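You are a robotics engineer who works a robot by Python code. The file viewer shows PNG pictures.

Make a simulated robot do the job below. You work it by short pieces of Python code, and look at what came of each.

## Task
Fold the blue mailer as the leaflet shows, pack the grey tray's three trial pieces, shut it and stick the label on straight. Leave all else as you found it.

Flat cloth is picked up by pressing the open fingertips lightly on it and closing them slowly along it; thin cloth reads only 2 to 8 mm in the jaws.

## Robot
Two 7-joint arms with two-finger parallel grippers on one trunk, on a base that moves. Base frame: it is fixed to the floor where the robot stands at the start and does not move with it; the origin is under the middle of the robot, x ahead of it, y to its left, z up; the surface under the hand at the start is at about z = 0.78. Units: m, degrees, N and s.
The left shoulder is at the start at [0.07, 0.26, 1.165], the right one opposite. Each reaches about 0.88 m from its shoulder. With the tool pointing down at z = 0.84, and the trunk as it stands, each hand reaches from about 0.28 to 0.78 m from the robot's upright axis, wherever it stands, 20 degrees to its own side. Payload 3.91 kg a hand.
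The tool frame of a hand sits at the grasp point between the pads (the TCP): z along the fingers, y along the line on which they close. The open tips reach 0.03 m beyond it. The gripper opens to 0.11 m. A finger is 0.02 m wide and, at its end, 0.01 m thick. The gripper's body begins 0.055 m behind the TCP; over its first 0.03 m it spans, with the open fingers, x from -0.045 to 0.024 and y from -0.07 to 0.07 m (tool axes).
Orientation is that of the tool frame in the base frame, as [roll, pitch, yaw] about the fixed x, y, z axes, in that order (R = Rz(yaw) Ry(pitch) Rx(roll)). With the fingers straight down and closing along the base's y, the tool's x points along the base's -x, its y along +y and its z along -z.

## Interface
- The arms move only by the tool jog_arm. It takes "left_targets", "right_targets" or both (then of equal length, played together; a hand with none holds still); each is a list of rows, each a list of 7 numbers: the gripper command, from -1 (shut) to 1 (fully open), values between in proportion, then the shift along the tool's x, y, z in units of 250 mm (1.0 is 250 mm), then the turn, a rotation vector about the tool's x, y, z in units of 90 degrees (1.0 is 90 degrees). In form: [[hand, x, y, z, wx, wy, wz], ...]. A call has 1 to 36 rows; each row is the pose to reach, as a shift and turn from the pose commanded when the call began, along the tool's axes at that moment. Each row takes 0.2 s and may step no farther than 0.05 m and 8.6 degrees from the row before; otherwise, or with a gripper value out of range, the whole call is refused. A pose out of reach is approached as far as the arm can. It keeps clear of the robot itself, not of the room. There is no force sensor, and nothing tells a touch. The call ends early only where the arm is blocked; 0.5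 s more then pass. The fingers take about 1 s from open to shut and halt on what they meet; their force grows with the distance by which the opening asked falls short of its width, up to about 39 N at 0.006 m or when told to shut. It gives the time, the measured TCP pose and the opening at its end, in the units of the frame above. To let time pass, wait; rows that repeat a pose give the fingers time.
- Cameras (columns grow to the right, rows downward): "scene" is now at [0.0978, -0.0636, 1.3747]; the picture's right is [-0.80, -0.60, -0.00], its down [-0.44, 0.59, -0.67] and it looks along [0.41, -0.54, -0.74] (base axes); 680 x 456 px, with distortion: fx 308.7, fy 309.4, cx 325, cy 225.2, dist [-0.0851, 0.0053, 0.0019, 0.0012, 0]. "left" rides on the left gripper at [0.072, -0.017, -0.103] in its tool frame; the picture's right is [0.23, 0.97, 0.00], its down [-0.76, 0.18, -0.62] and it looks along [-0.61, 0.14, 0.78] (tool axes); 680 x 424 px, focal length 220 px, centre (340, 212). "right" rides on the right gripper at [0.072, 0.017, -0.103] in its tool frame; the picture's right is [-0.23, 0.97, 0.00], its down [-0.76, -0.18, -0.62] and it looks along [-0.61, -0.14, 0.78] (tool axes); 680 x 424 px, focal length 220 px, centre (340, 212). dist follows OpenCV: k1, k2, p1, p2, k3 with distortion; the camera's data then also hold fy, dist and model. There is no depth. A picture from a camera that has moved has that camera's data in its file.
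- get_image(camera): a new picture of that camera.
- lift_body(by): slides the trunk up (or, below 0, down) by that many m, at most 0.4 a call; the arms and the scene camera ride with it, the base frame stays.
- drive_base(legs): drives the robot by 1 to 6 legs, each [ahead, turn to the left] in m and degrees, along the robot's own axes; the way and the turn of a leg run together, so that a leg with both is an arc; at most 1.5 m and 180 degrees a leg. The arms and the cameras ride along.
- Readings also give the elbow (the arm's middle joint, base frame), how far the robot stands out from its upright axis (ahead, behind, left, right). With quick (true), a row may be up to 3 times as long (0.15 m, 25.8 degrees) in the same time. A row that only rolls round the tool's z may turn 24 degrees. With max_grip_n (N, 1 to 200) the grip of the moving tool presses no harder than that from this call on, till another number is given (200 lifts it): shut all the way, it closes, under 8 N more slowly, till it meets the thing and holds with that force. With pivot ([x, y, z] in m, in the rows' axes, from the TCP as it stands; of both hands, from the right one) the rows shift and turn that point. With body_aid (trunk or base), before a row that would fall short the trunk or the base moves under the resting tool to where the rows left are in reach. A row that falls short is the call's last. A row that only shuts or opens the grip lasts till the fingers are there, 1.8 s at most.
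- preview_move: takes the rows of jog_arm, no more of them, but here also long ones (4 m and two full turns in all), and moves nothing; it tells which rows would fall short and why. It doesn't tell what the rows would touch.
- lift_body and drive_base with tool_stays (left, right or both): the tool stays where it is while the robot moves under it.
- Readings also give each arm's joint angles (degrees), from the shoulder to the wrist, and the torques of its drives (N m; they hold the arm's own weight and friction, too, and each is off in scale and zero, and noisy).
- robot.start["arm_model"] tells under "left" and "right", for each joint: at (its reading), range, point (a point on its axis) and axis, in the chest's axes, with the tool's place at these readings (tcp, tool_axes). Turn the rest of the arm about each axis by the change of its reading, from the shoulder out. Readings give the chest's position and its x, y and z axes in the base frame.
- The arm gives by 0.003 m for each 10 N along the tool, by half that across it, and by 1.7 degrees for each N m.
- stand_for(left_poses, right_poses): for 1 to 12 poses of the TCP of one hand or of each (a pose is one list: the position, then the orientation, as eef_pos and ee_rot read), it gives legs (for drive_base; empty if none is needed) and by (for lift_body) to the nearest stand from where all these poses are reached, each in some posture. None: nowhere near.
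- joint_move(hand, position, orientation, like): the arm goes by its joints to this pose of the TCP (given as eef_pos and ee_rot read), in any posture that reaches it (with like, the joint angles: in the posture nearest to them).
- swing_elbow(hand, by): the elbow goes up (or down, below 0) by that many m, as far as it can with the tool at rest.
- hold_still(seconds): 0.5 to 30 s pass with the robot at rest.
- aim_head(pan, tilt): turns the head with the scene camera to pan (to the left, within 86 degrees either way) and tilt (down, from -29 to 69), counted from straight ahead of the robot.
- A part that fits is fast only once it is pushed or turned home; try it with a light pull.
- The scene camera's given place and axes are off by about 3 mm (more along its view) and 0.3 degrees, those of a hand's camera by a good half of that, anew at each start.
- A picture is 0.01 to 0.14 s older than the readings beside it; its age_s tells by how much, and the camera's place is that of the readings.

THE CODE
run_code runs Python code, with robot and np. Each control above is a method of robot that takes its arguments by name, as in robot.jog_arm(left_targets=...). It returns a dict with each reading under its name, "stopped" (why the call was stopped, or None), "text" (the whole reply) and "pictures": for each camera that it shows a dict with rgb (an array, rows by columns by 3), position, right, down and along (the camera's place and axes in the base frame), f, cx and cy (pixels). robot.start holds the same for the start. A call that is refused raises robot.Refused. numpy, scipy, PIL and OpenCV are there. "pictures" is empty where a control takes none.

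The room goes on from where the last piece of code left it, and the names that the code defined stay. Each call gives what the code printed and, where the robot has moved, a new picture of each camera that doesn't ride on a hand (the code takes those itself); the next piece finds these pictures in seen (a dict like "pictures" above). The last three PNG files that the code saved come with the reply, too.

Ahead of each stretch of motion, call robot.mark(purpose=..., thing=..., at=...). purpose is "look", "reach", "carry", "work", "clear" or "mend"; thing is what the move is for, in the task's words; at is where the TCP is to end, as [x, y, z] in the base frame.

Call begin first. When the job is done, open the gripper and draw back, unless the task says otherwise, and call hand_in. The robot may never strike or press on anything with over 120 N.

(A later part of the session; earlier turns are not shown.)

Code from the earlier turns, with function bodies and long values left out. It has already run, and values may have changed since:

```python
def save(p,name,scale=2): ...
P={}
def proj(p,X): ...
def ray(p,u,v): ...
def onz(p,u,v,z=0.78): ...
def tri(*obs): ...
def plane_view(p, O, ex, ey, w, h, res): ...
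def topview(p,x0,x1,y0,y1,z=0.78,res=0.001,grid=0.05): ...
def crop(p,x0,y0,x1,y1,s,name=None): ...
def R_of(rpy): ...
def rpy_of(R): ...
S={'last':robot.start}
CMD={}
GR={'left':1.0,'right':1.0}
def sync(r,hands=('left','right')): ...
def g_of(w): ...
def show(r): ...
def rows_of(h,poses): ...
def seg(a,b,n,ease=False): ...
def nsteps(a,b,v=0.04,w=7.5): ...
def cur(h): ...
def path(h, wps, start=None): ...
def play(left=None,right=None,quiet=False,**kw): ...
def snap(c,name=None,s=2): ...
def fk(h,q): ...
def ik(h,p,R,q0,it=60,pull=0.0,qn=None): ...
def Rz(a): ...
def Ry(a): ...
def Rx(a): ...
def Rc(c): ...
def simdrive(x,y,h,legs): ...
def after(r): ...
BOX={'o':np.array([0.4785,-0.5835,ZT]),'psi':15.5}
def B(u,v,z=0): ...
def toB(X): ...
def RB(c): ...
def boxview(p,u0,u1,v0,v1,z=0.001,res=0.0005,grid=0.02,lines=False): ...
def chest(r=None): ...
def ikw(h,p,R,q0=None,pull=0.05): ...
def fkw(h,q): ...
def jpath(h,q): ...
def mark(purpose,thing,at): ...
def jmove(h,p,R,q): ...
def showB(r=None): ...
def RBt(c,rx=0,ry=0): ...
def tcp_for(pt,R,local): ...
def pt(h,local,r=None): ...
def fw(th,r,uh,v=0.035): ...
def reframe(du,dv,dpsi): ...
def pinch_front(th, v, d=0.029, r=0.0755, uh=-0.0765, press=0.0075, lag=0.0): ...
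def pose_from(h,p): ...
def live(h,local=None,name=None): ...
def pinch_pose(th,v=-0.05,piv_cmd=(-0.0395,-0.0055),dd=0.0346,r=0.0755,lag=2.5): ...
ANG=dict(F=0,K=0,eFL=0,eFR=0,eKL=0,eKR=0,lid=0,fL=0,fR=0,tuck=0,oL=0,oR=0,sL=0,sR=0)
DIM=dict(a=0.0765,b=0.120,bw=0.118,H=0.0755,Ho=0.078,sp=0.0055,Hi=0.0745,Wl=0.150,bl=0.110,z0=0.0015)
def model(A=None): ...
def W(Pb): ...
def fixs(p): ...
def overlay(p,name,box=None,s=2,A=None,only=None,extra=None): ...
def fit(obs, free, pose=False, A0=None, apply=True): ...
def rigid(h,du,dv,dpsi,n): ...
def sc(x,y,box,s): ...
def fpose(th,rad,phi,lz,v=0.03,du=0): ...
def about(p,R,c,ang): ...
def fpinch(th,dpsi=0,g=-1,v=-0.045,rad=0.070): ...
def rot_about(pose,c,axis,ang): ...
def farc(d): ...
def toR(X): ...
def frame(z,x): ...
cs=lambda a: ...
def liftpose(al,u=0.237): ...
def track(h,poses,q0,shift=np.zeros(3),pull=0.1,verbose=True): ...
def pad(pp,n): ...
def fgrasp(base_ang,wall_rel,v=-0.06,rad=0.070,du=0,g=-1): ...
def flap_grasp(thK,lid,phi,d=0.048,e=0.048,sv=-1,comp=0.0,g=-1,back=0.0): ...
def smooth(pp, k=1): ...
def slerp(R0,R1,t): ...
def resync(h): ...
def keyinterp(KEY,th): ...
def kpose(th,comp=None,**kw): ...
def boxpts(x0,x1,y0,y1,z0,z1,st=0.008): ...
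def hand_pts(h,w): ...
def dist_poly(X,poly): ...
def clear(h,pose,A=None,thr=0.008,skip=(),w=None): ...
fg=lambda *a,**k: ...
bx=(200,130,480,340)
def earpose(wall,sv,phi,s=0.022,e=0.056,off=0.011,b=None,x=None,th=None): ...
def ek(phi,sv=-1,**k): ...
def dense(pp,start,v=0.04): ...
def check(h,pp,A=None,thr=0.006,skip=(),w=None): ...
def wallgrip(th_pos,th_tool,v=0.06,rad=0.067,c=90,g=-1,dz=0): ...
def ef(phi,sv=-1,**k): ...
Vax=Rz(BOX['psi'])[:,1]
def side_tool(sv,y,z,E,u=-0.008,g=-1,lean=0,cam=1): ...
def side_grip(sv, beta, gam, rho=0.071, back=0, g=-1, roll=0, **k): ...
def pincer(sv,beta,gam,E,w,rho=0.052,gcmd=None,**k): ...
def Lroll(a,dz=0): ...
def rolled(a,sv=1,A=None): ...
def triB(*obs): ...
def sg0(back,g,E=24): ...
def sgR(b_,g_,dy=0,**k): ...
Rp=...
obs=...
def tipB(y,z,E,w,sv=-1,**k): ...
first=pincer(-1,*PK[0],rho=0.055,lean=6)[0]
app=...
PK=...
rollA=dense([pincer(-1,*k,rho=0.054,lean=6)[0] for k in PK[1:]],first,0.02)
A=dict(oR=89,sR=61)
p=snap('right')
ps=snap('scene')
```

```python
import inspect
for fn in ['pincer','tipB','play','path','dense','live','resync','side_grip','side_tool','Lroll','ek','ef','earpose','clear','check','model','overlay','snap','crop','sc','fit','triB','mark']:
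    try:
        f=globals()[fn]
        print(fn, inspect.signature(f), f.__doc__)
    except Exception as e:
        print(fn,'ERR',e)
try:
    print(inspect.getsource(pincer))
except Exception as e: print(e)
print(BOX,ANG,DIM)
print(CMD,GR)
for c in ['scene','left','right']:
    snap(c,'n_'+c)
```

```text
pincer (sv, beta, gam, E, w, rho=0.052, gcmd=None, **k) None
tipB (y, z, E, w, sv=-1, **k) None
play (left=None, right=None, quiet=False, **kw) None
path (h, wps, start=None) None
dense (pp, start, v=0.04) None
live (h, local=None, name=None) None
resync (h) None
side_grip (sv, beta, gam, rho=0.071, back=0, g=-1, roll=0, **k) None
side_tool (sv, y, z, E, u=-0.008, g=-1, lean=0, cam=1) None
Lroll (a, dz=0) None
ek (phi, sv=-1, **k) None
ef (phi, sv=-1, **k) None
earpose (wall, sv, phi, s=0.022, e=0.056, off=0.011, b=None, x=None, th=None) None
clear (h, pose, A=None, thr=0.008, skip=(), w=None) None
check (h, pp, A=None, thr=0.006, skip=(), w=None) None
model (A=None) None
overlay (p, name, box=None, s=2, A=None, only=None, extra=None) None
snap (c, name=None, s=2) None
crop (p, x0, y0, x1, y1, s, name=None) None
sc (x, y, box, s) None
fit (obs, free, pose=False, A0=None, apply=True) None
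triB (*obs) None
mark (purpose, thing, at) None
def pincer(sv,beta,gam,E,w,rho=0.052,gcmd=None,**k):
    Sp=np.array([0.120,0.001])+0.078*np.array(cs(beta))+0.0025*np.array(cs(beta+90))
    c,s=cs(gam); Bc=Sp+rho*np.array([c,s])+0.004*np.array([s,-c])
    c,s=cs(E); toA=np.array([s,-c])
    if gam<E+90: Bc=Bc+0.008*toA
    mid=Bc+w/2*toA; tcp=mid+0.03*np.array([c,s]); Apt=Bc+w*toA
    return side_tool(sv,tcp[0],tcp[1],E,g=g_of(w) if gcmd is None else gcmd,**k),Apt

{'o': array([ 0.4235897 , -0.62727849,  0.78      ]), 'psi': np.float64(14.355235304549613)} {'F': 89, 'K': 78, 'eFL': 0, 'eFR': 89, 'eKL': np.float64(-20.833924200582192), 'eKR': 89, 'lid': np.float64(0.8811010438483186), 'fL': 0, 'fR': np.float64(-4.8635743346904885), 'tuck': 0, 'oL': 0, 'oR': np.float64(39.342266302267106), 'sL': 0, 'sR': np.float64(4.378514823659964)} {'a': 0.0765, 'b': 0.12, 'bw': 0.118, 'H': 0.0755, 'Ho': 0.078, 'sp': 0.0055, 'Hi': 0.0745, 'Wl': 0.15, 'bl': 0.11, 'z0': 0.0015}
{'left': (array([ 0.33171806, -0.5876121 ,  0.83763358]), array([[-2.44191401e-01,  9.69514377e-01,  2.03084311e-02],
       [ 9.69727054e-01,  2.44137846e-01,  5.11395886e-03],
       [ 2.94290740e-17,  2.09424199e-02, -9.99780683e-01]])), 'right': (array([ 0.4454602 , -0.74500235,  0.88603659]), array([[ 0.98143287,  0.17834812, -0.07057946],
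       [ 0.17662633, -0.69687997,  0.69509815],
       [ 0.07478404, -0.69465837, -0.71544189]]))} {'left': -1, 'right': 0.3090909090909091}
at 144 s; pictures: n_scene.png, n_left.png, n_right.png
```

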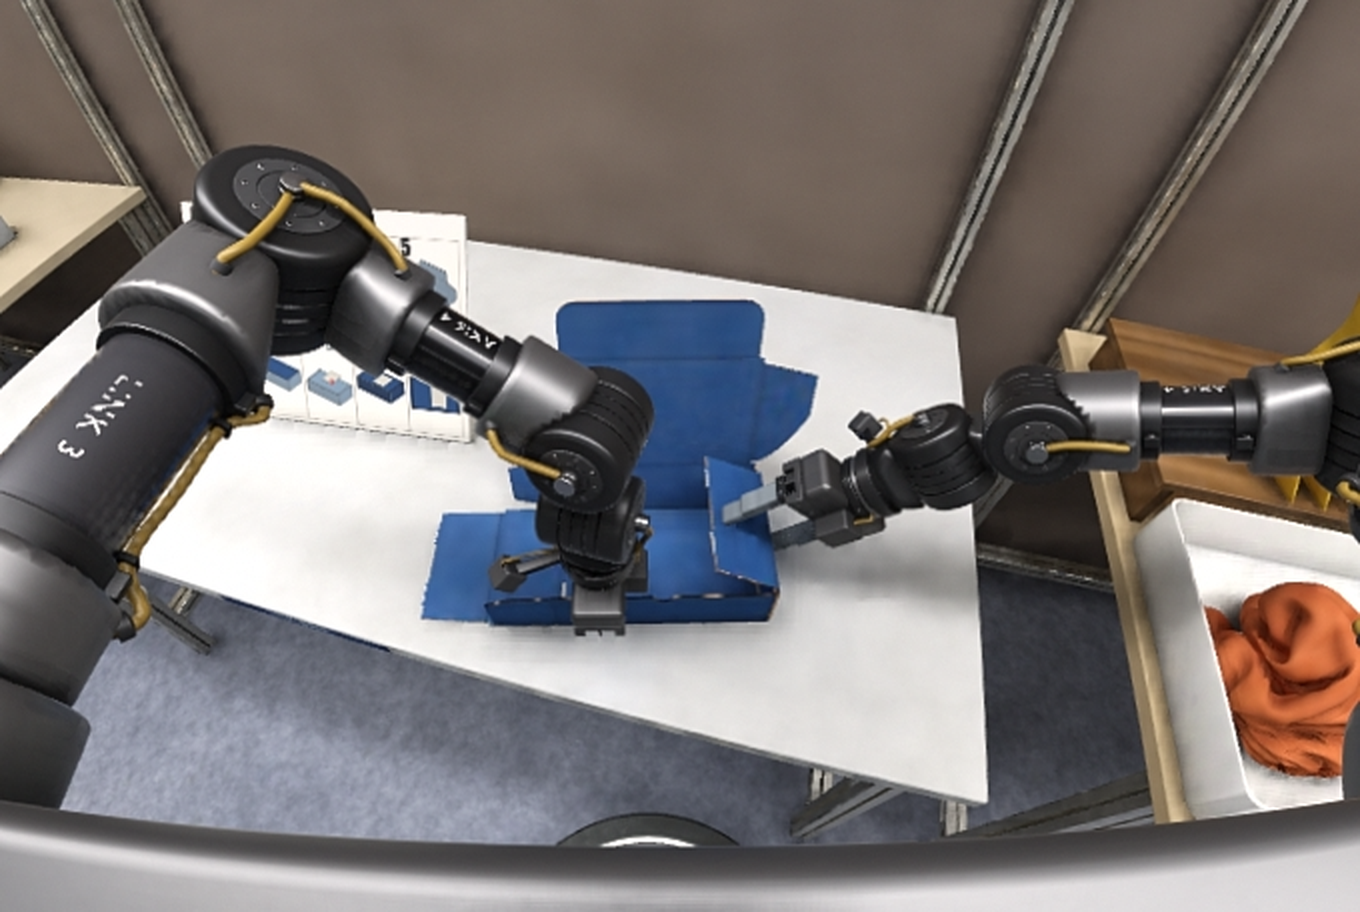

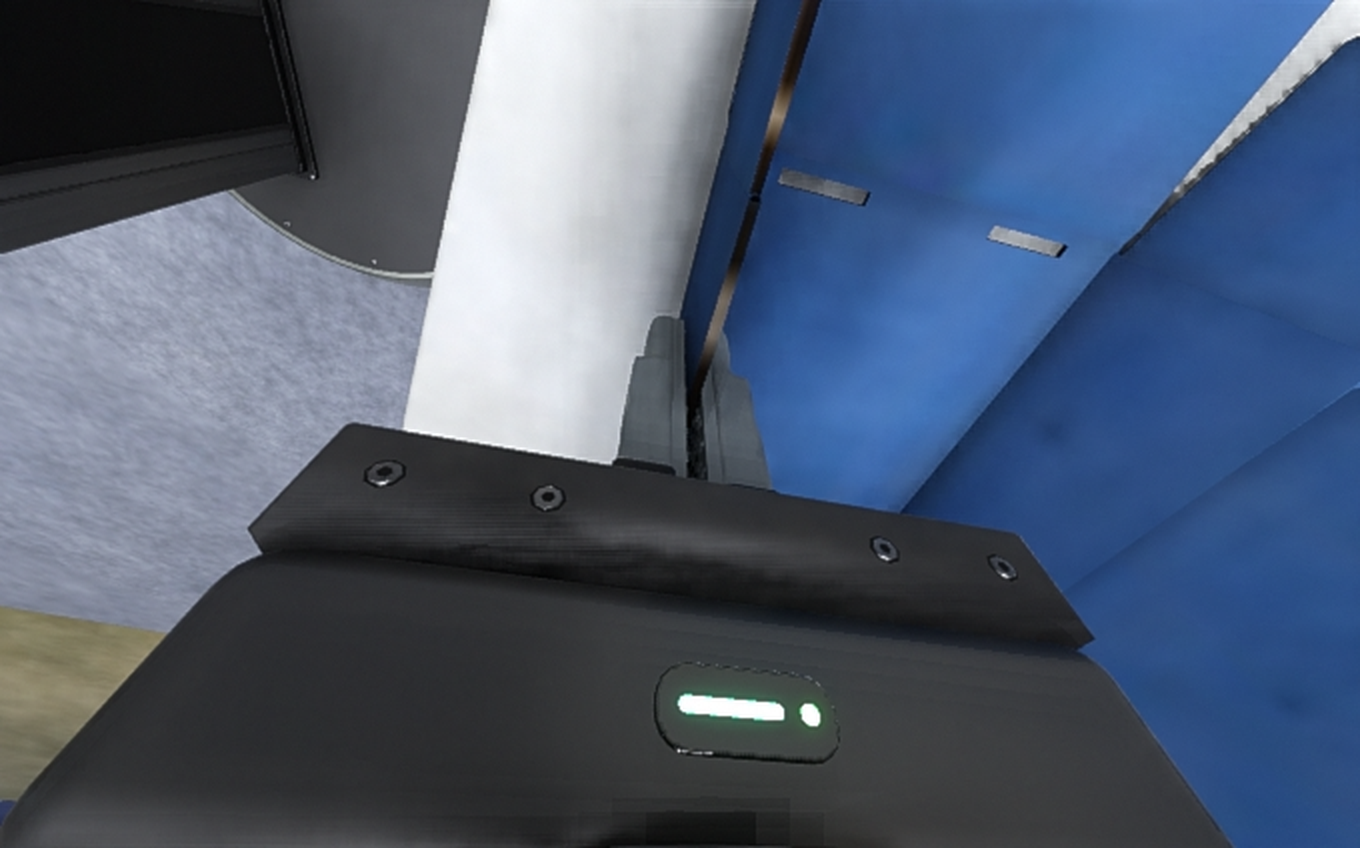

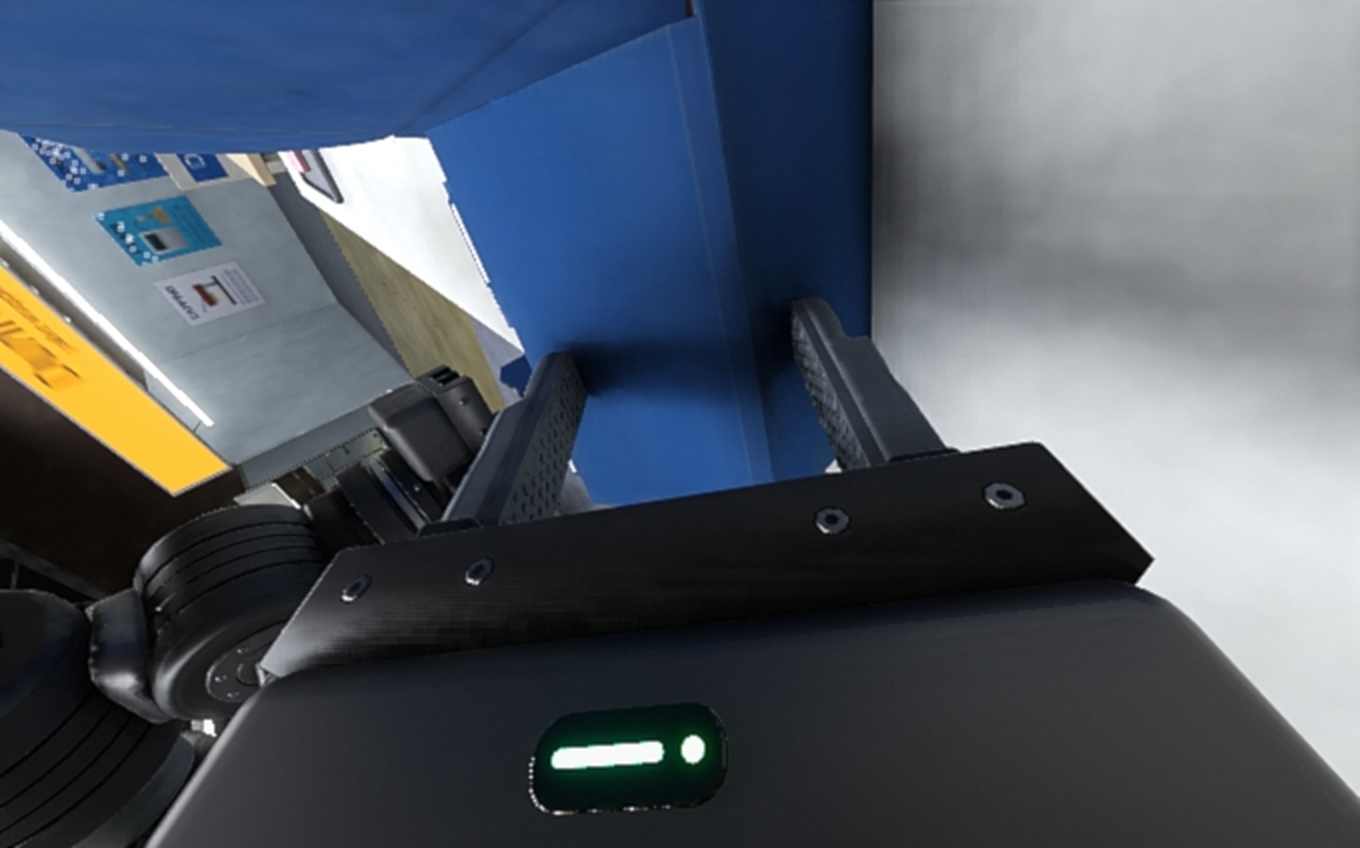

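```python
ANG['oR']=89; ANG['sR']=61
overlay(P['n_scene'],'ov.png',bx,4.5)
overlay(P['n_right'],'ov2.png')
live('right'); live('left'); show(S['last'])
```

```text
  live right tcp [  -8.6 -119.3  106.9] err [-0.6  0.2  0.9] [-0.  -0.1  0.2] 
  live left tcp [-77.8  60.3  62.5] err [ 1.3 -0.9  4.9] [ 0.  -0.9  0.2] 
t 144.1 stopped None
  left [0.3322, -0.5882, 0.841] [178.1, 0.0, 104.5] w 0.0027 err mm [ 0.5 -0.6  3.4] deg [ 0.2 -0.7  0.4]
     q [90.6, -0.4, -123.4, 108.8, -58.4, -11.4, 107.4] tq [20.48, -1.15, 4.3, 0.87, 0.06, 0.58, 0.06] elb [0.3399, -0.3954, 1.2356]
  right [0.4434, -0.7435, 0.8852] [-135.9, -4.3, 10.6] w 0.0725 err mm [-2.1  1.5 -0.8] deg [-0.1 -0.   0.4]
     q [81.1, 43.9, -115.0, 110.5, -21.0, 0.7, -31.0] tq [21.88, -1.11, 8.18, 3.69, 1.4, 0.13, -0.02] elb [0.4211, -1.1308, 1.1863]
  base [-0.0446, -0.7252, 13.4] chest [-0.0448, -0.7261, 1.2474] out [0.56, 0.284, 0.328, 0.58]
at 144 s; pictures: ov.png, ov2.png
```

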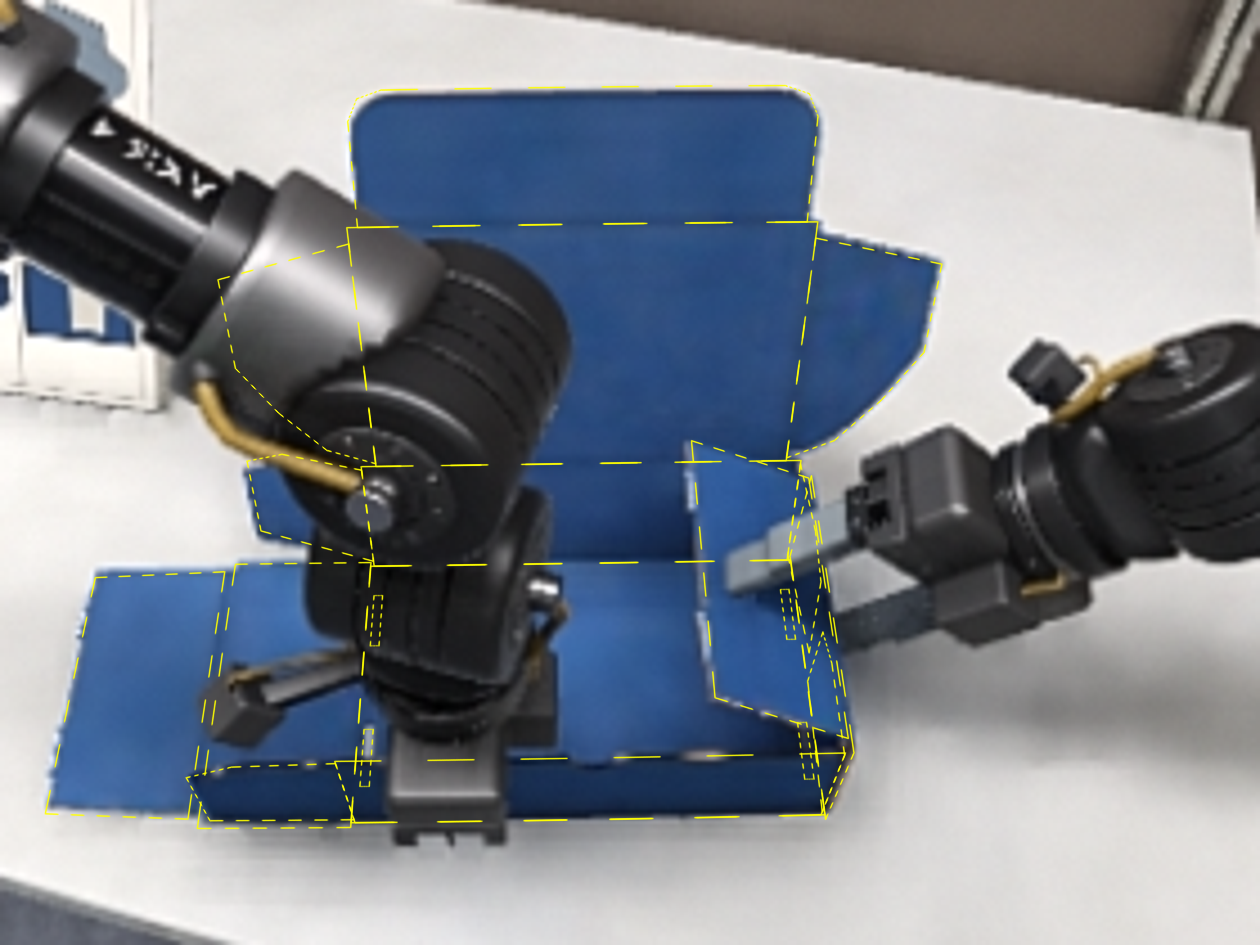

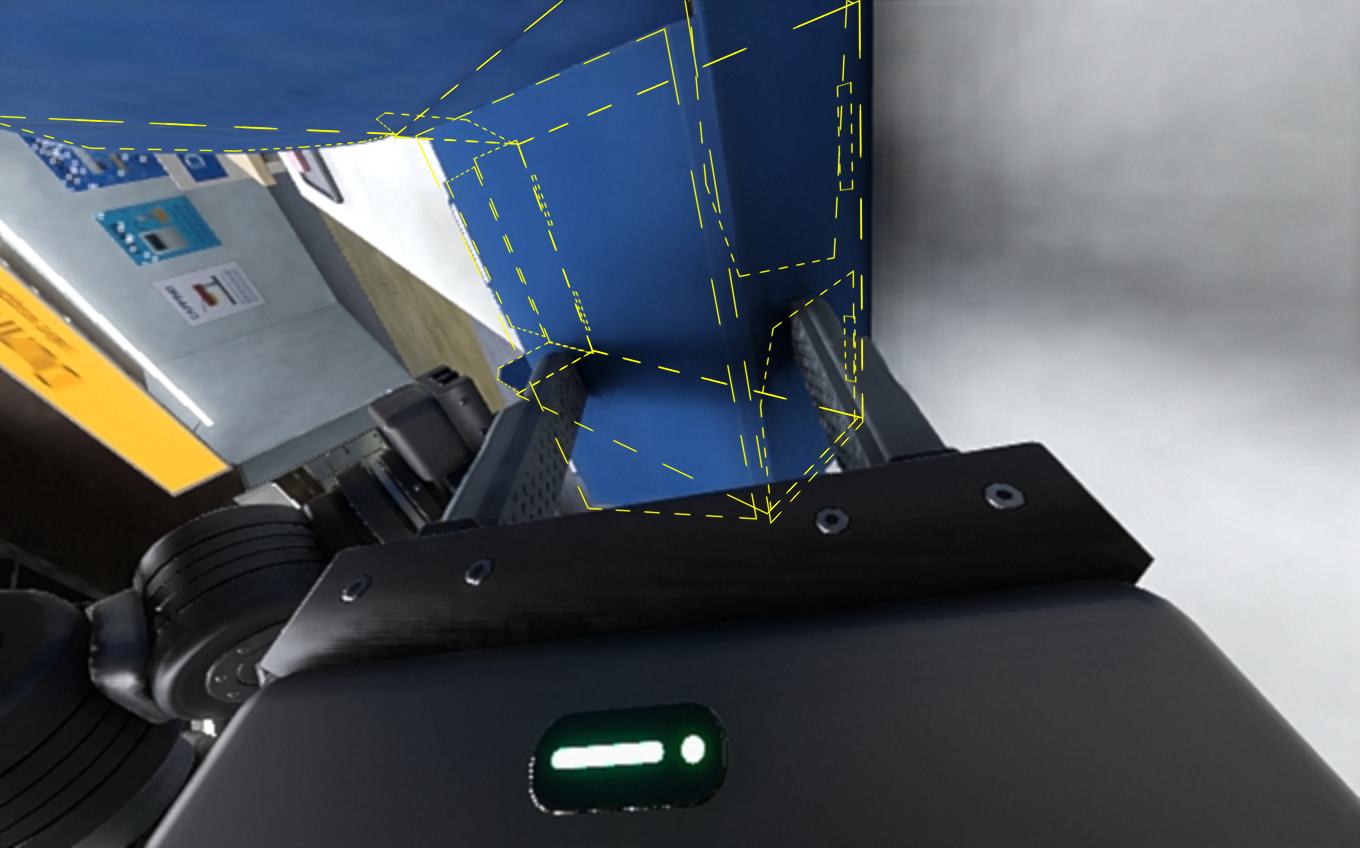

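```python
keys=[(90,158,51,.072,.054),(90,168,55.5,.072,.054),(90,180,62,.068,.054),(90,188,66,.066,.053),(90,195,70,.063,.053),(90,203,75,.059,.053),(90,210,79,.056,.052),(90,218,83,.051,.052),(90,225,86,.047,.052)]
pp=[]
for b,g,E,w,rho in keys:
    q,Apt=pincer(-1,b,g,E,w,rho=rho,lean=6); pp.append(q)
    print(g,np.round(toB(q[0])*1000,1),np.round(Apt*1000,1),clear('right',q,{'oR':b,'sR':g-b,'K':86},skip=('iR','oR','eFR','eKR')))
pp=dense(pp,cur('right'),0.02)
print(len(pp))
mark('work','right side wall of the blue mailer',pp[-1][0])
r=play(right=pp,max_grip_n=15)
showB()
ANG['sR']=135
live('right',name='r23')
p=snap('scene'); P['s23']=p
overlay(P['r23'],'ov2.png'); overlay(p,'ov.png',bx,4.5)
```

```text
158 [  -8.  -115.8  103.6] [124.9  57.6] []
168 [  -8.  -112.2   98.5] [124.8  53.4] []
180 [  -8.  -107.6   93.5] [123.5  51.1] []
188 [  -8.  -106.8   89.6] [124.8  48.7] []
195 [  -8.  -105.1   86.6] [124.5  47.6] []
203 [  -8.  -103.4   83.3] [124.1  46.7] []
210 [  -8.  -103.7   80.6] [125.4  45.8] []
218 [  -8.  -103.    76.8] [124.7  43.9] []
225 [  -8.  -103.4   73.3] [124.8  41.8] ['cam/lid 8', 'cam/fR 8']
9
t 146.4 stopped None
  left [0.3317, -0.5879, 0.841] [178.0, 0.0, 104.5] w 0.0027 err mm [-0.  -0.3  3.4] deg [ 0.2 -0.8  0.4]
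     q [90.8, -0.4, -123.4, 109.0, -58.6, -11.3, 107.6] tq [20.07, -1.61, 5.0, 1.24, 0.13, 0.99, 0.08] elb [0.3395, -0.3964, 1.2355]
  right [0.4417, -0.7277, 0.8583] [-175.5, -5.6, 14.0] w 0.0485 err mm [0.2 1.8 5. ] deg [0.4 0.5 0.1]
     q [92.1, 15.4, -121.7, 106.8, -54.7, -12.0, -2.6] tq [19.45, -1.05, 4.11, 0.08, 0.49, -0.48, -0.16] elb [0.4639, -0.9478, 1.2402]
  base [-0.0446, -0.7252, 13.4] chest [-0.0449, -0.7245, 1.245] out [0.56, 0.284, 0.328, 0.406]
  B left tcp [-79.3  60.9  61. ] tip [-78.2  60.9  31. ] errB [-0.1 -0.3  3.4] w 0.0027
  B right tcp [  -7.4 -101.8   78.3] tip [ -4.4 -99.4  48.5] errB [0.6 1.7 5. ] w 0.0485
  live right tcp [ -6.6 -99.7  78.1] err [1.4 3.8 4.8] [0.1 0.2 0.3]
at 147 s; pictures: scene, r23.png, ov2.png, ov.png
```

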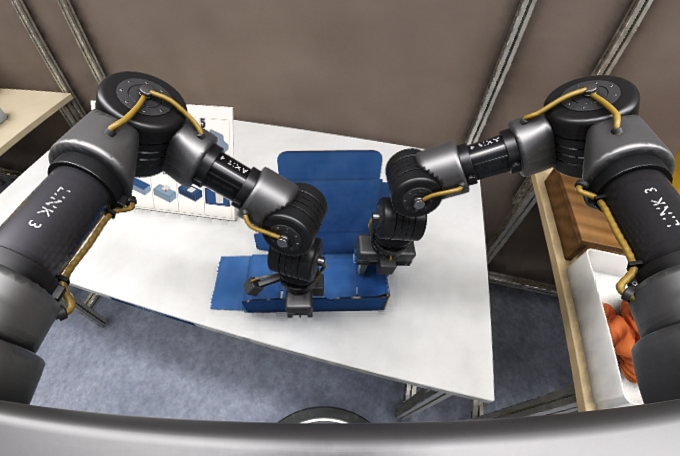

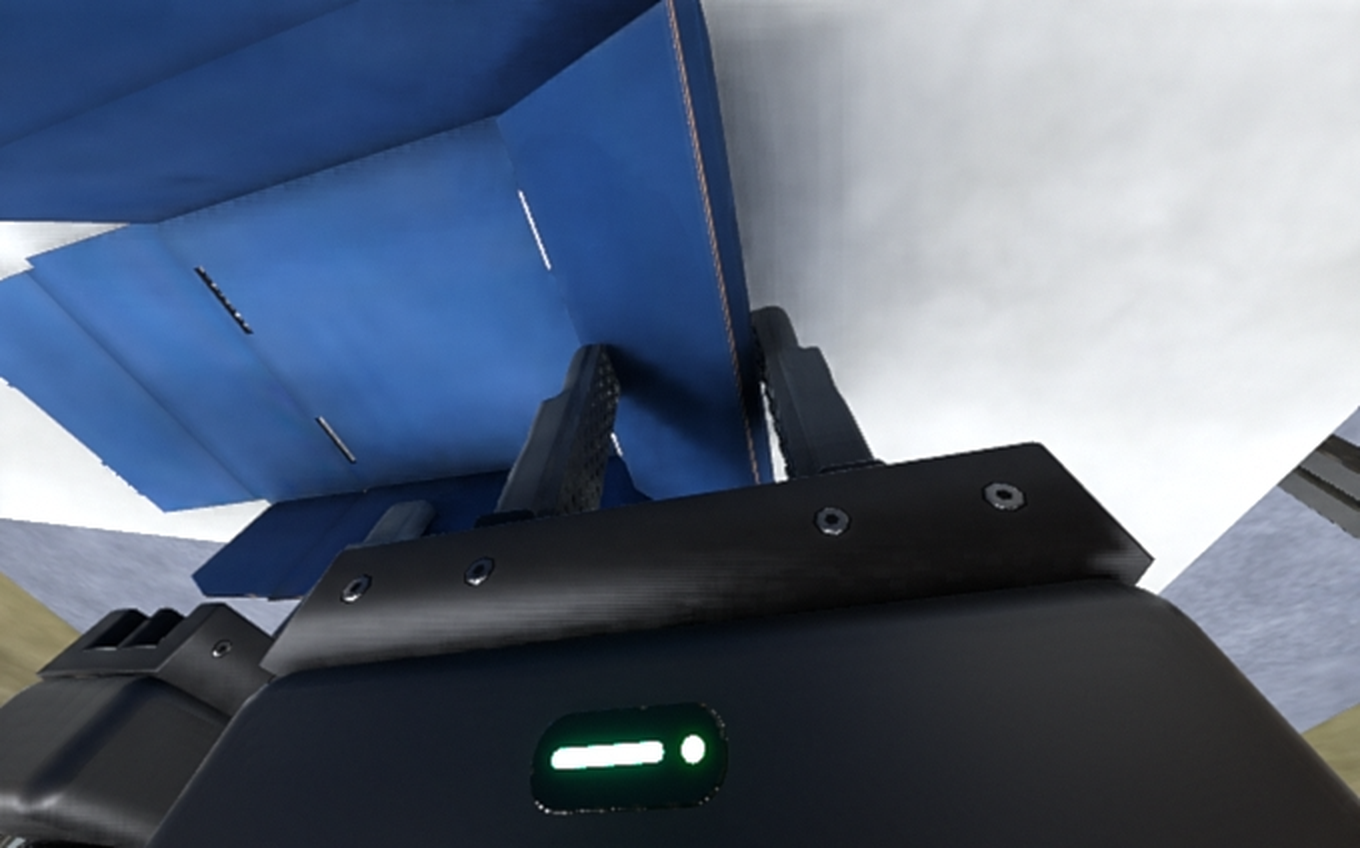

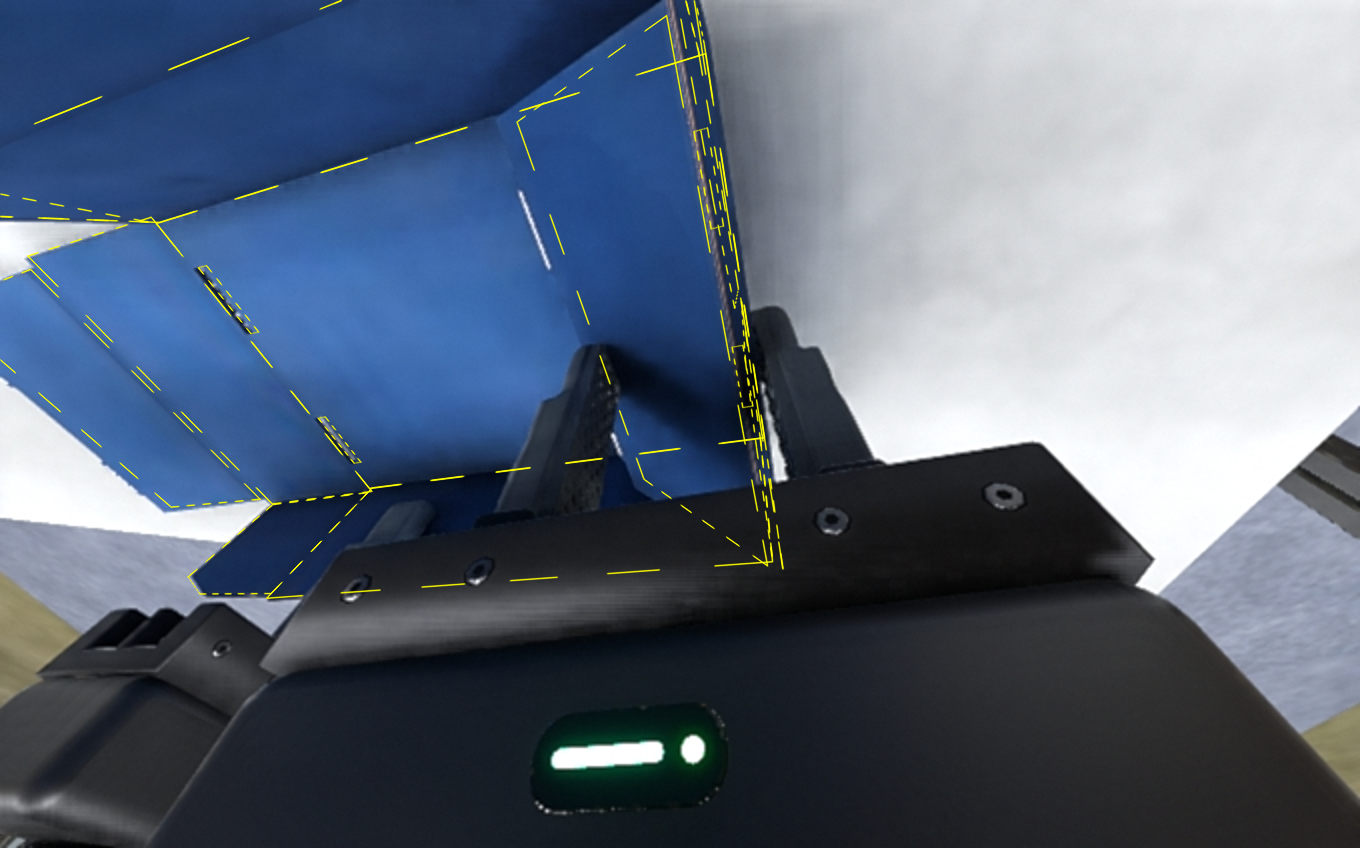

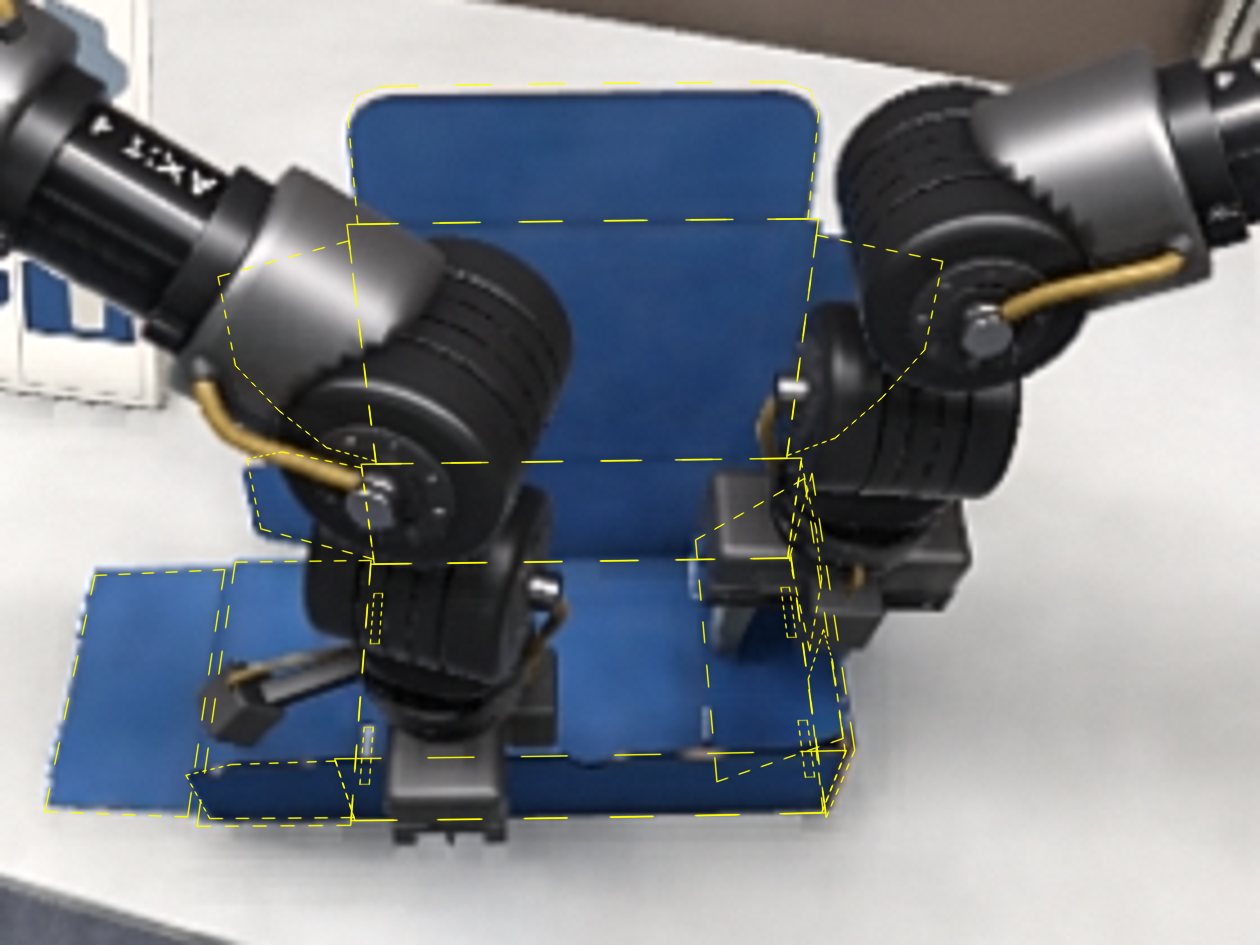

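```python
keys=[(90,232,89,.042,.050),(90,240,90,.036,.049),(90,248,90,.029,.049),(90,255,90,.023,.049),(90,262,90,.016,.049),(90,270,90,.009,.049)]
pp=[]
for b,g,E,w,rho in keys:
    q,Apt=pincer(-1,b,g,E,w,rho=rho,lean=6); 
    q=(q[0]-0.0015*Vax,q[1],q[2])
    pp.append(q)
    print(g,np.round(toB(q[0])*1000,1),np.round(Apt*1000,1),clear('right',q,{'oR':b,'sR':g-b,'K':82},skip=('iR','oR','eFR','eKR')))
pp=dense(pp,cur('right'),0.02)
pp+= [(pp[-1][0],pp[-1][1],-1)]
print(len(pp),Vax)
mark('work','right side wall of the blue mailer',pp[-1][0])
r=play(right=pp,max_grip_n=25)
print(r['text'][:600])
showB()
ANG['sR']=180
live('right',name='r24')
p=snap('scene'); P['s24']=p
overlay(P['r24'],'ov2.png'); overlay(p,'ov.png',bx,4.5)
```

```text
232 [  -8.  -106.6   71.7] [125.6  41.3] []
240 [  -8.  -109.    68.6] [125.5  38.6] []
248 [  -8.  -111.4   65.1] [124.4  35.1] []
255 [  -8.  -114.    62.7] [124.   32.7] []
262 [  -8.  -116.2   61. ] [122.7  31. ] []
270 [  -8.  -119.5   60. ] [122.5  30. ] []
7 [-0.2441914   0.96972705  0.        ]
t 149.0 stopped None
  left [0.3328, -0.5906, 0.8412] [178.0, 0.1, 104.4] w 0.0027 err mm [ 1.1 -3.   3.6] deg [ 0.1 -0.8  0.3]
     q [90.8, -0.8, -123.3, 108.8, -58.5, -11.3, 107.8] tq [20.26, 2.34, 0.99, 1.43, -1.2, 1.77, 0.02] elb [0.34, -0.3984, 1.2363]
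  right [0.4426, -0.7332, 0.8469] [-177.7, -5.9, 14.4] w 0.0352 err mm [-2.9 11.8  6.9] deg [2.2 0.6 0.3]
     q [91.3, 14.8, -122.8, 106.0, -55.7, -13.0, -2.8] tq [19.32, 5.25, -7.24, -1.69, -3.93, -0.74, -0.49] elb [0.4651, -0.9444, 1.2357]
  base [-0.0446, -0.7252, 13.4] chest [-0.0457, -0.7232, 1.2453] out [0.559, 0.284, 0.329, 0.401]
time_s: 149.0
left_eef_pos: [0.3328, -0.5906, 0.8412]
left_ee_rot: [178.0, 0.1, 104.4]
left_width: 0.0027
left_joint angles: [90.8, -0.8, -123.3, 108.8, -58.5, -11.3, 107.8]
left_joint torques: [20.26, 2.34, 0.99, 1.43, -1.2, 1.77, 0.02]
left_elbow: [0.34, -0.3984, 1.2363]
right_eef_pos: [0.4426, -0.7332, 0.8469]
right_ee_rot: [-177.7, -5.9, 14.4]
right_width: 0.0352
right_joint angles: [91.3, 14.8, -122.8, 106.0, -55.7, -13.0, -2.8]
right_joint torques: [19.32, 5.25, -7.24, -1.69, -3.93, -0.74, -0.49]
right_elbow: [0.4651, -0.9444, 1.2357]
right joints allow a turn about the tool's z of: [180
  B left tcp [-78.9  58.   61.2] tip [-77.8  58.   31.2] errB [ 0.3 -3.2  3.6] w 0.0027
  B right tcp [  -7.8 -107.3   66.9] tip [  -4.8 -106.1   37.1] errB [ 0.2 12.2  6.9] w 0.0352
  live right tcp [  -8.3 -109.    65.9] err [-0.3 10.5  5.9] [ 1.9 -0.4  0.3]
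at 151 s; pictures: scene, r24.png, ov2.png, ov.png
```

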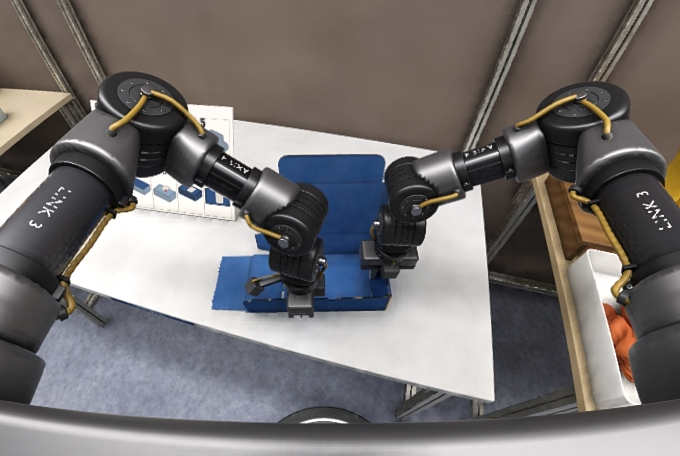

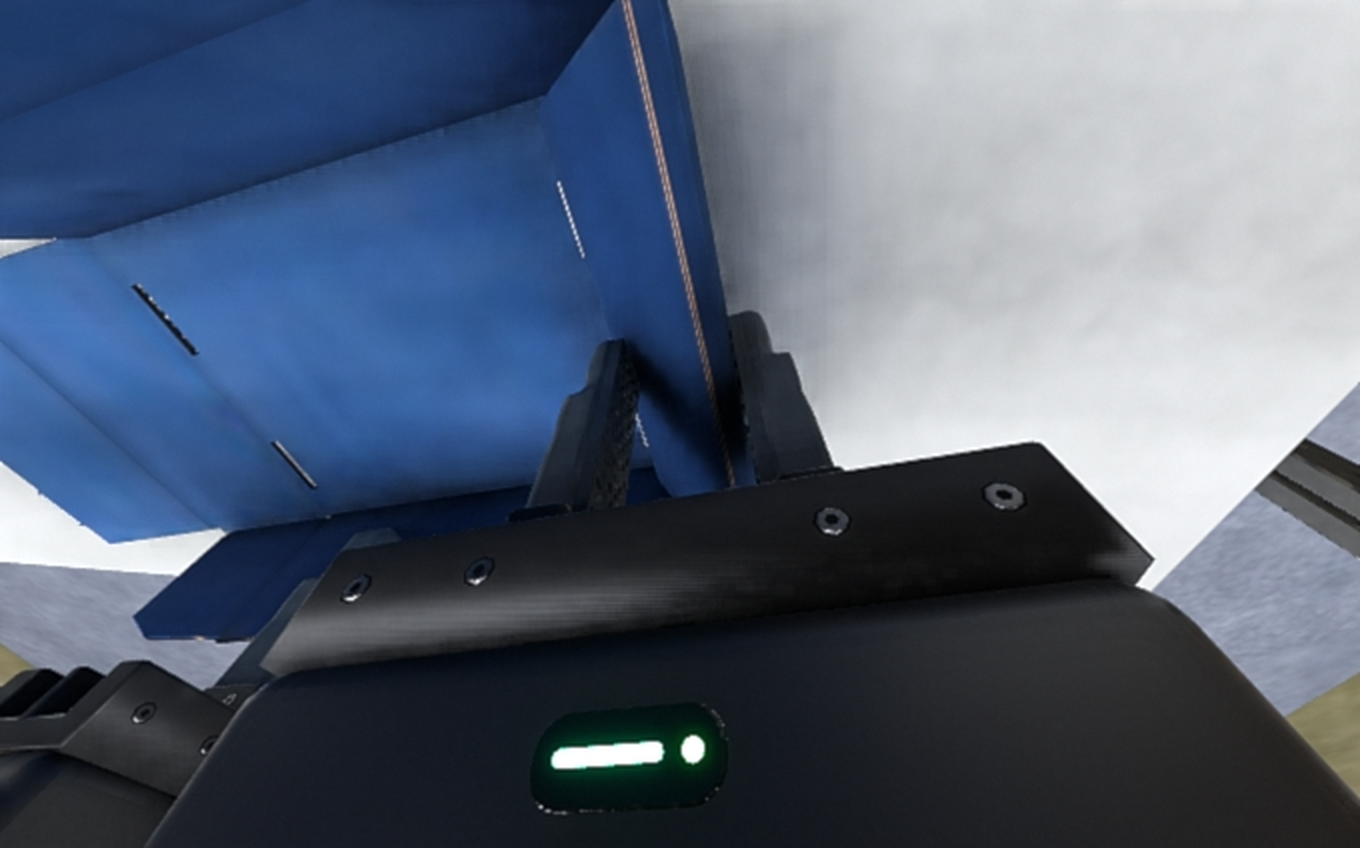

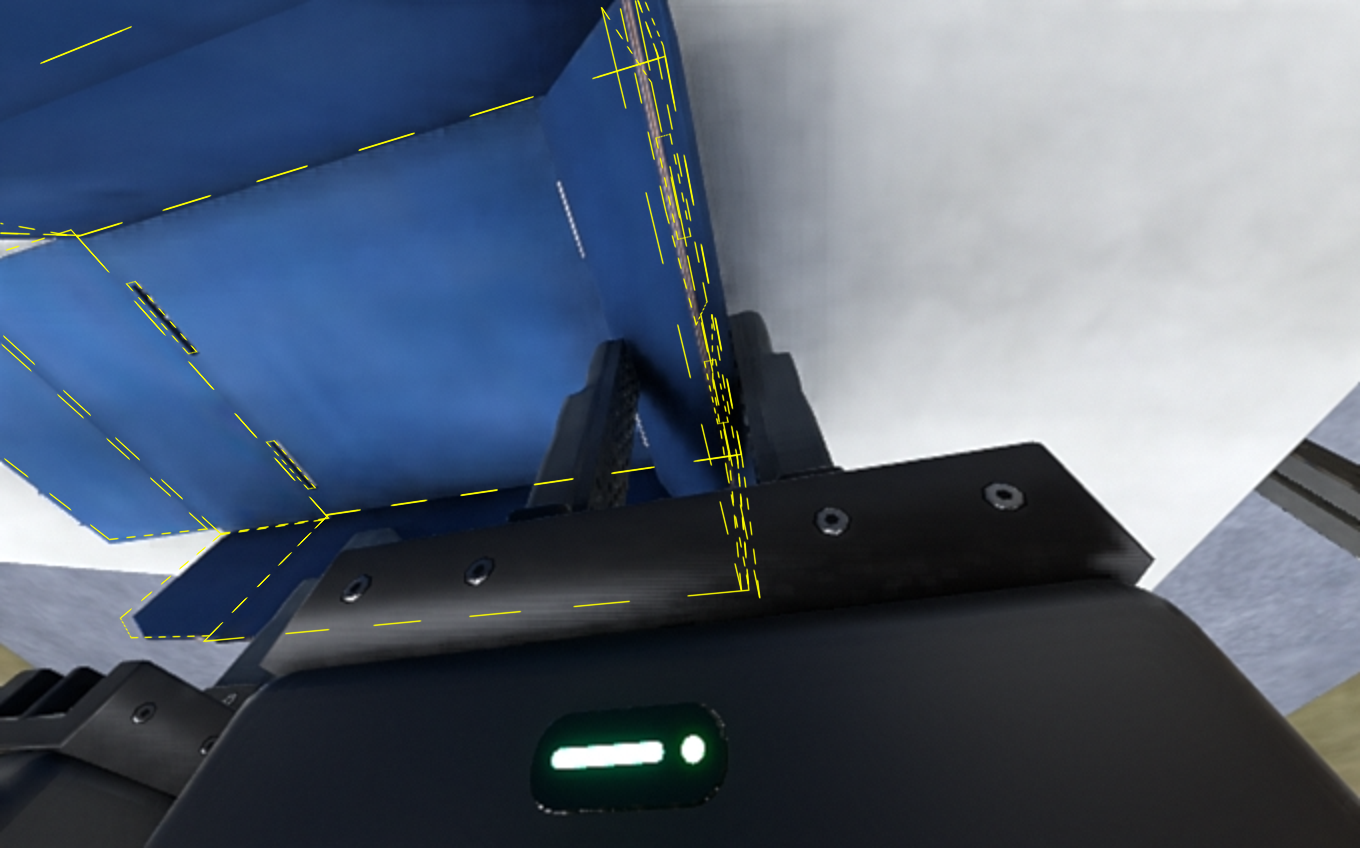

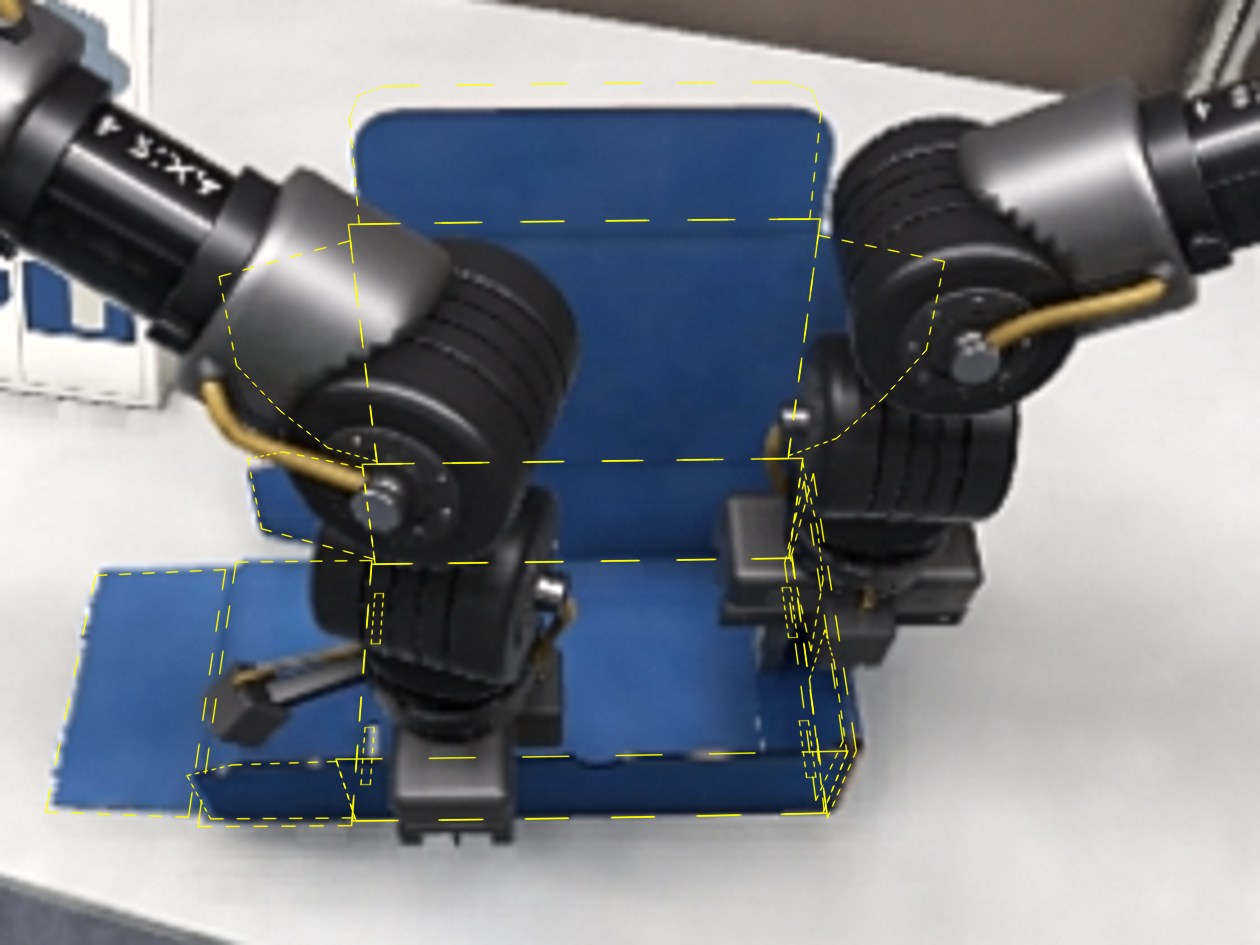

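```python
p=P['r24']
crop(p,230,0,400,260,5,'c1.png')
crop(P['s24'],330,230,420,325,10,'c2.png')
crop(P['r23'],230,0,400,260,5,'c3.png')
```

```text
at 151 s; pictures: c1.png, c2.png, c3.png
```

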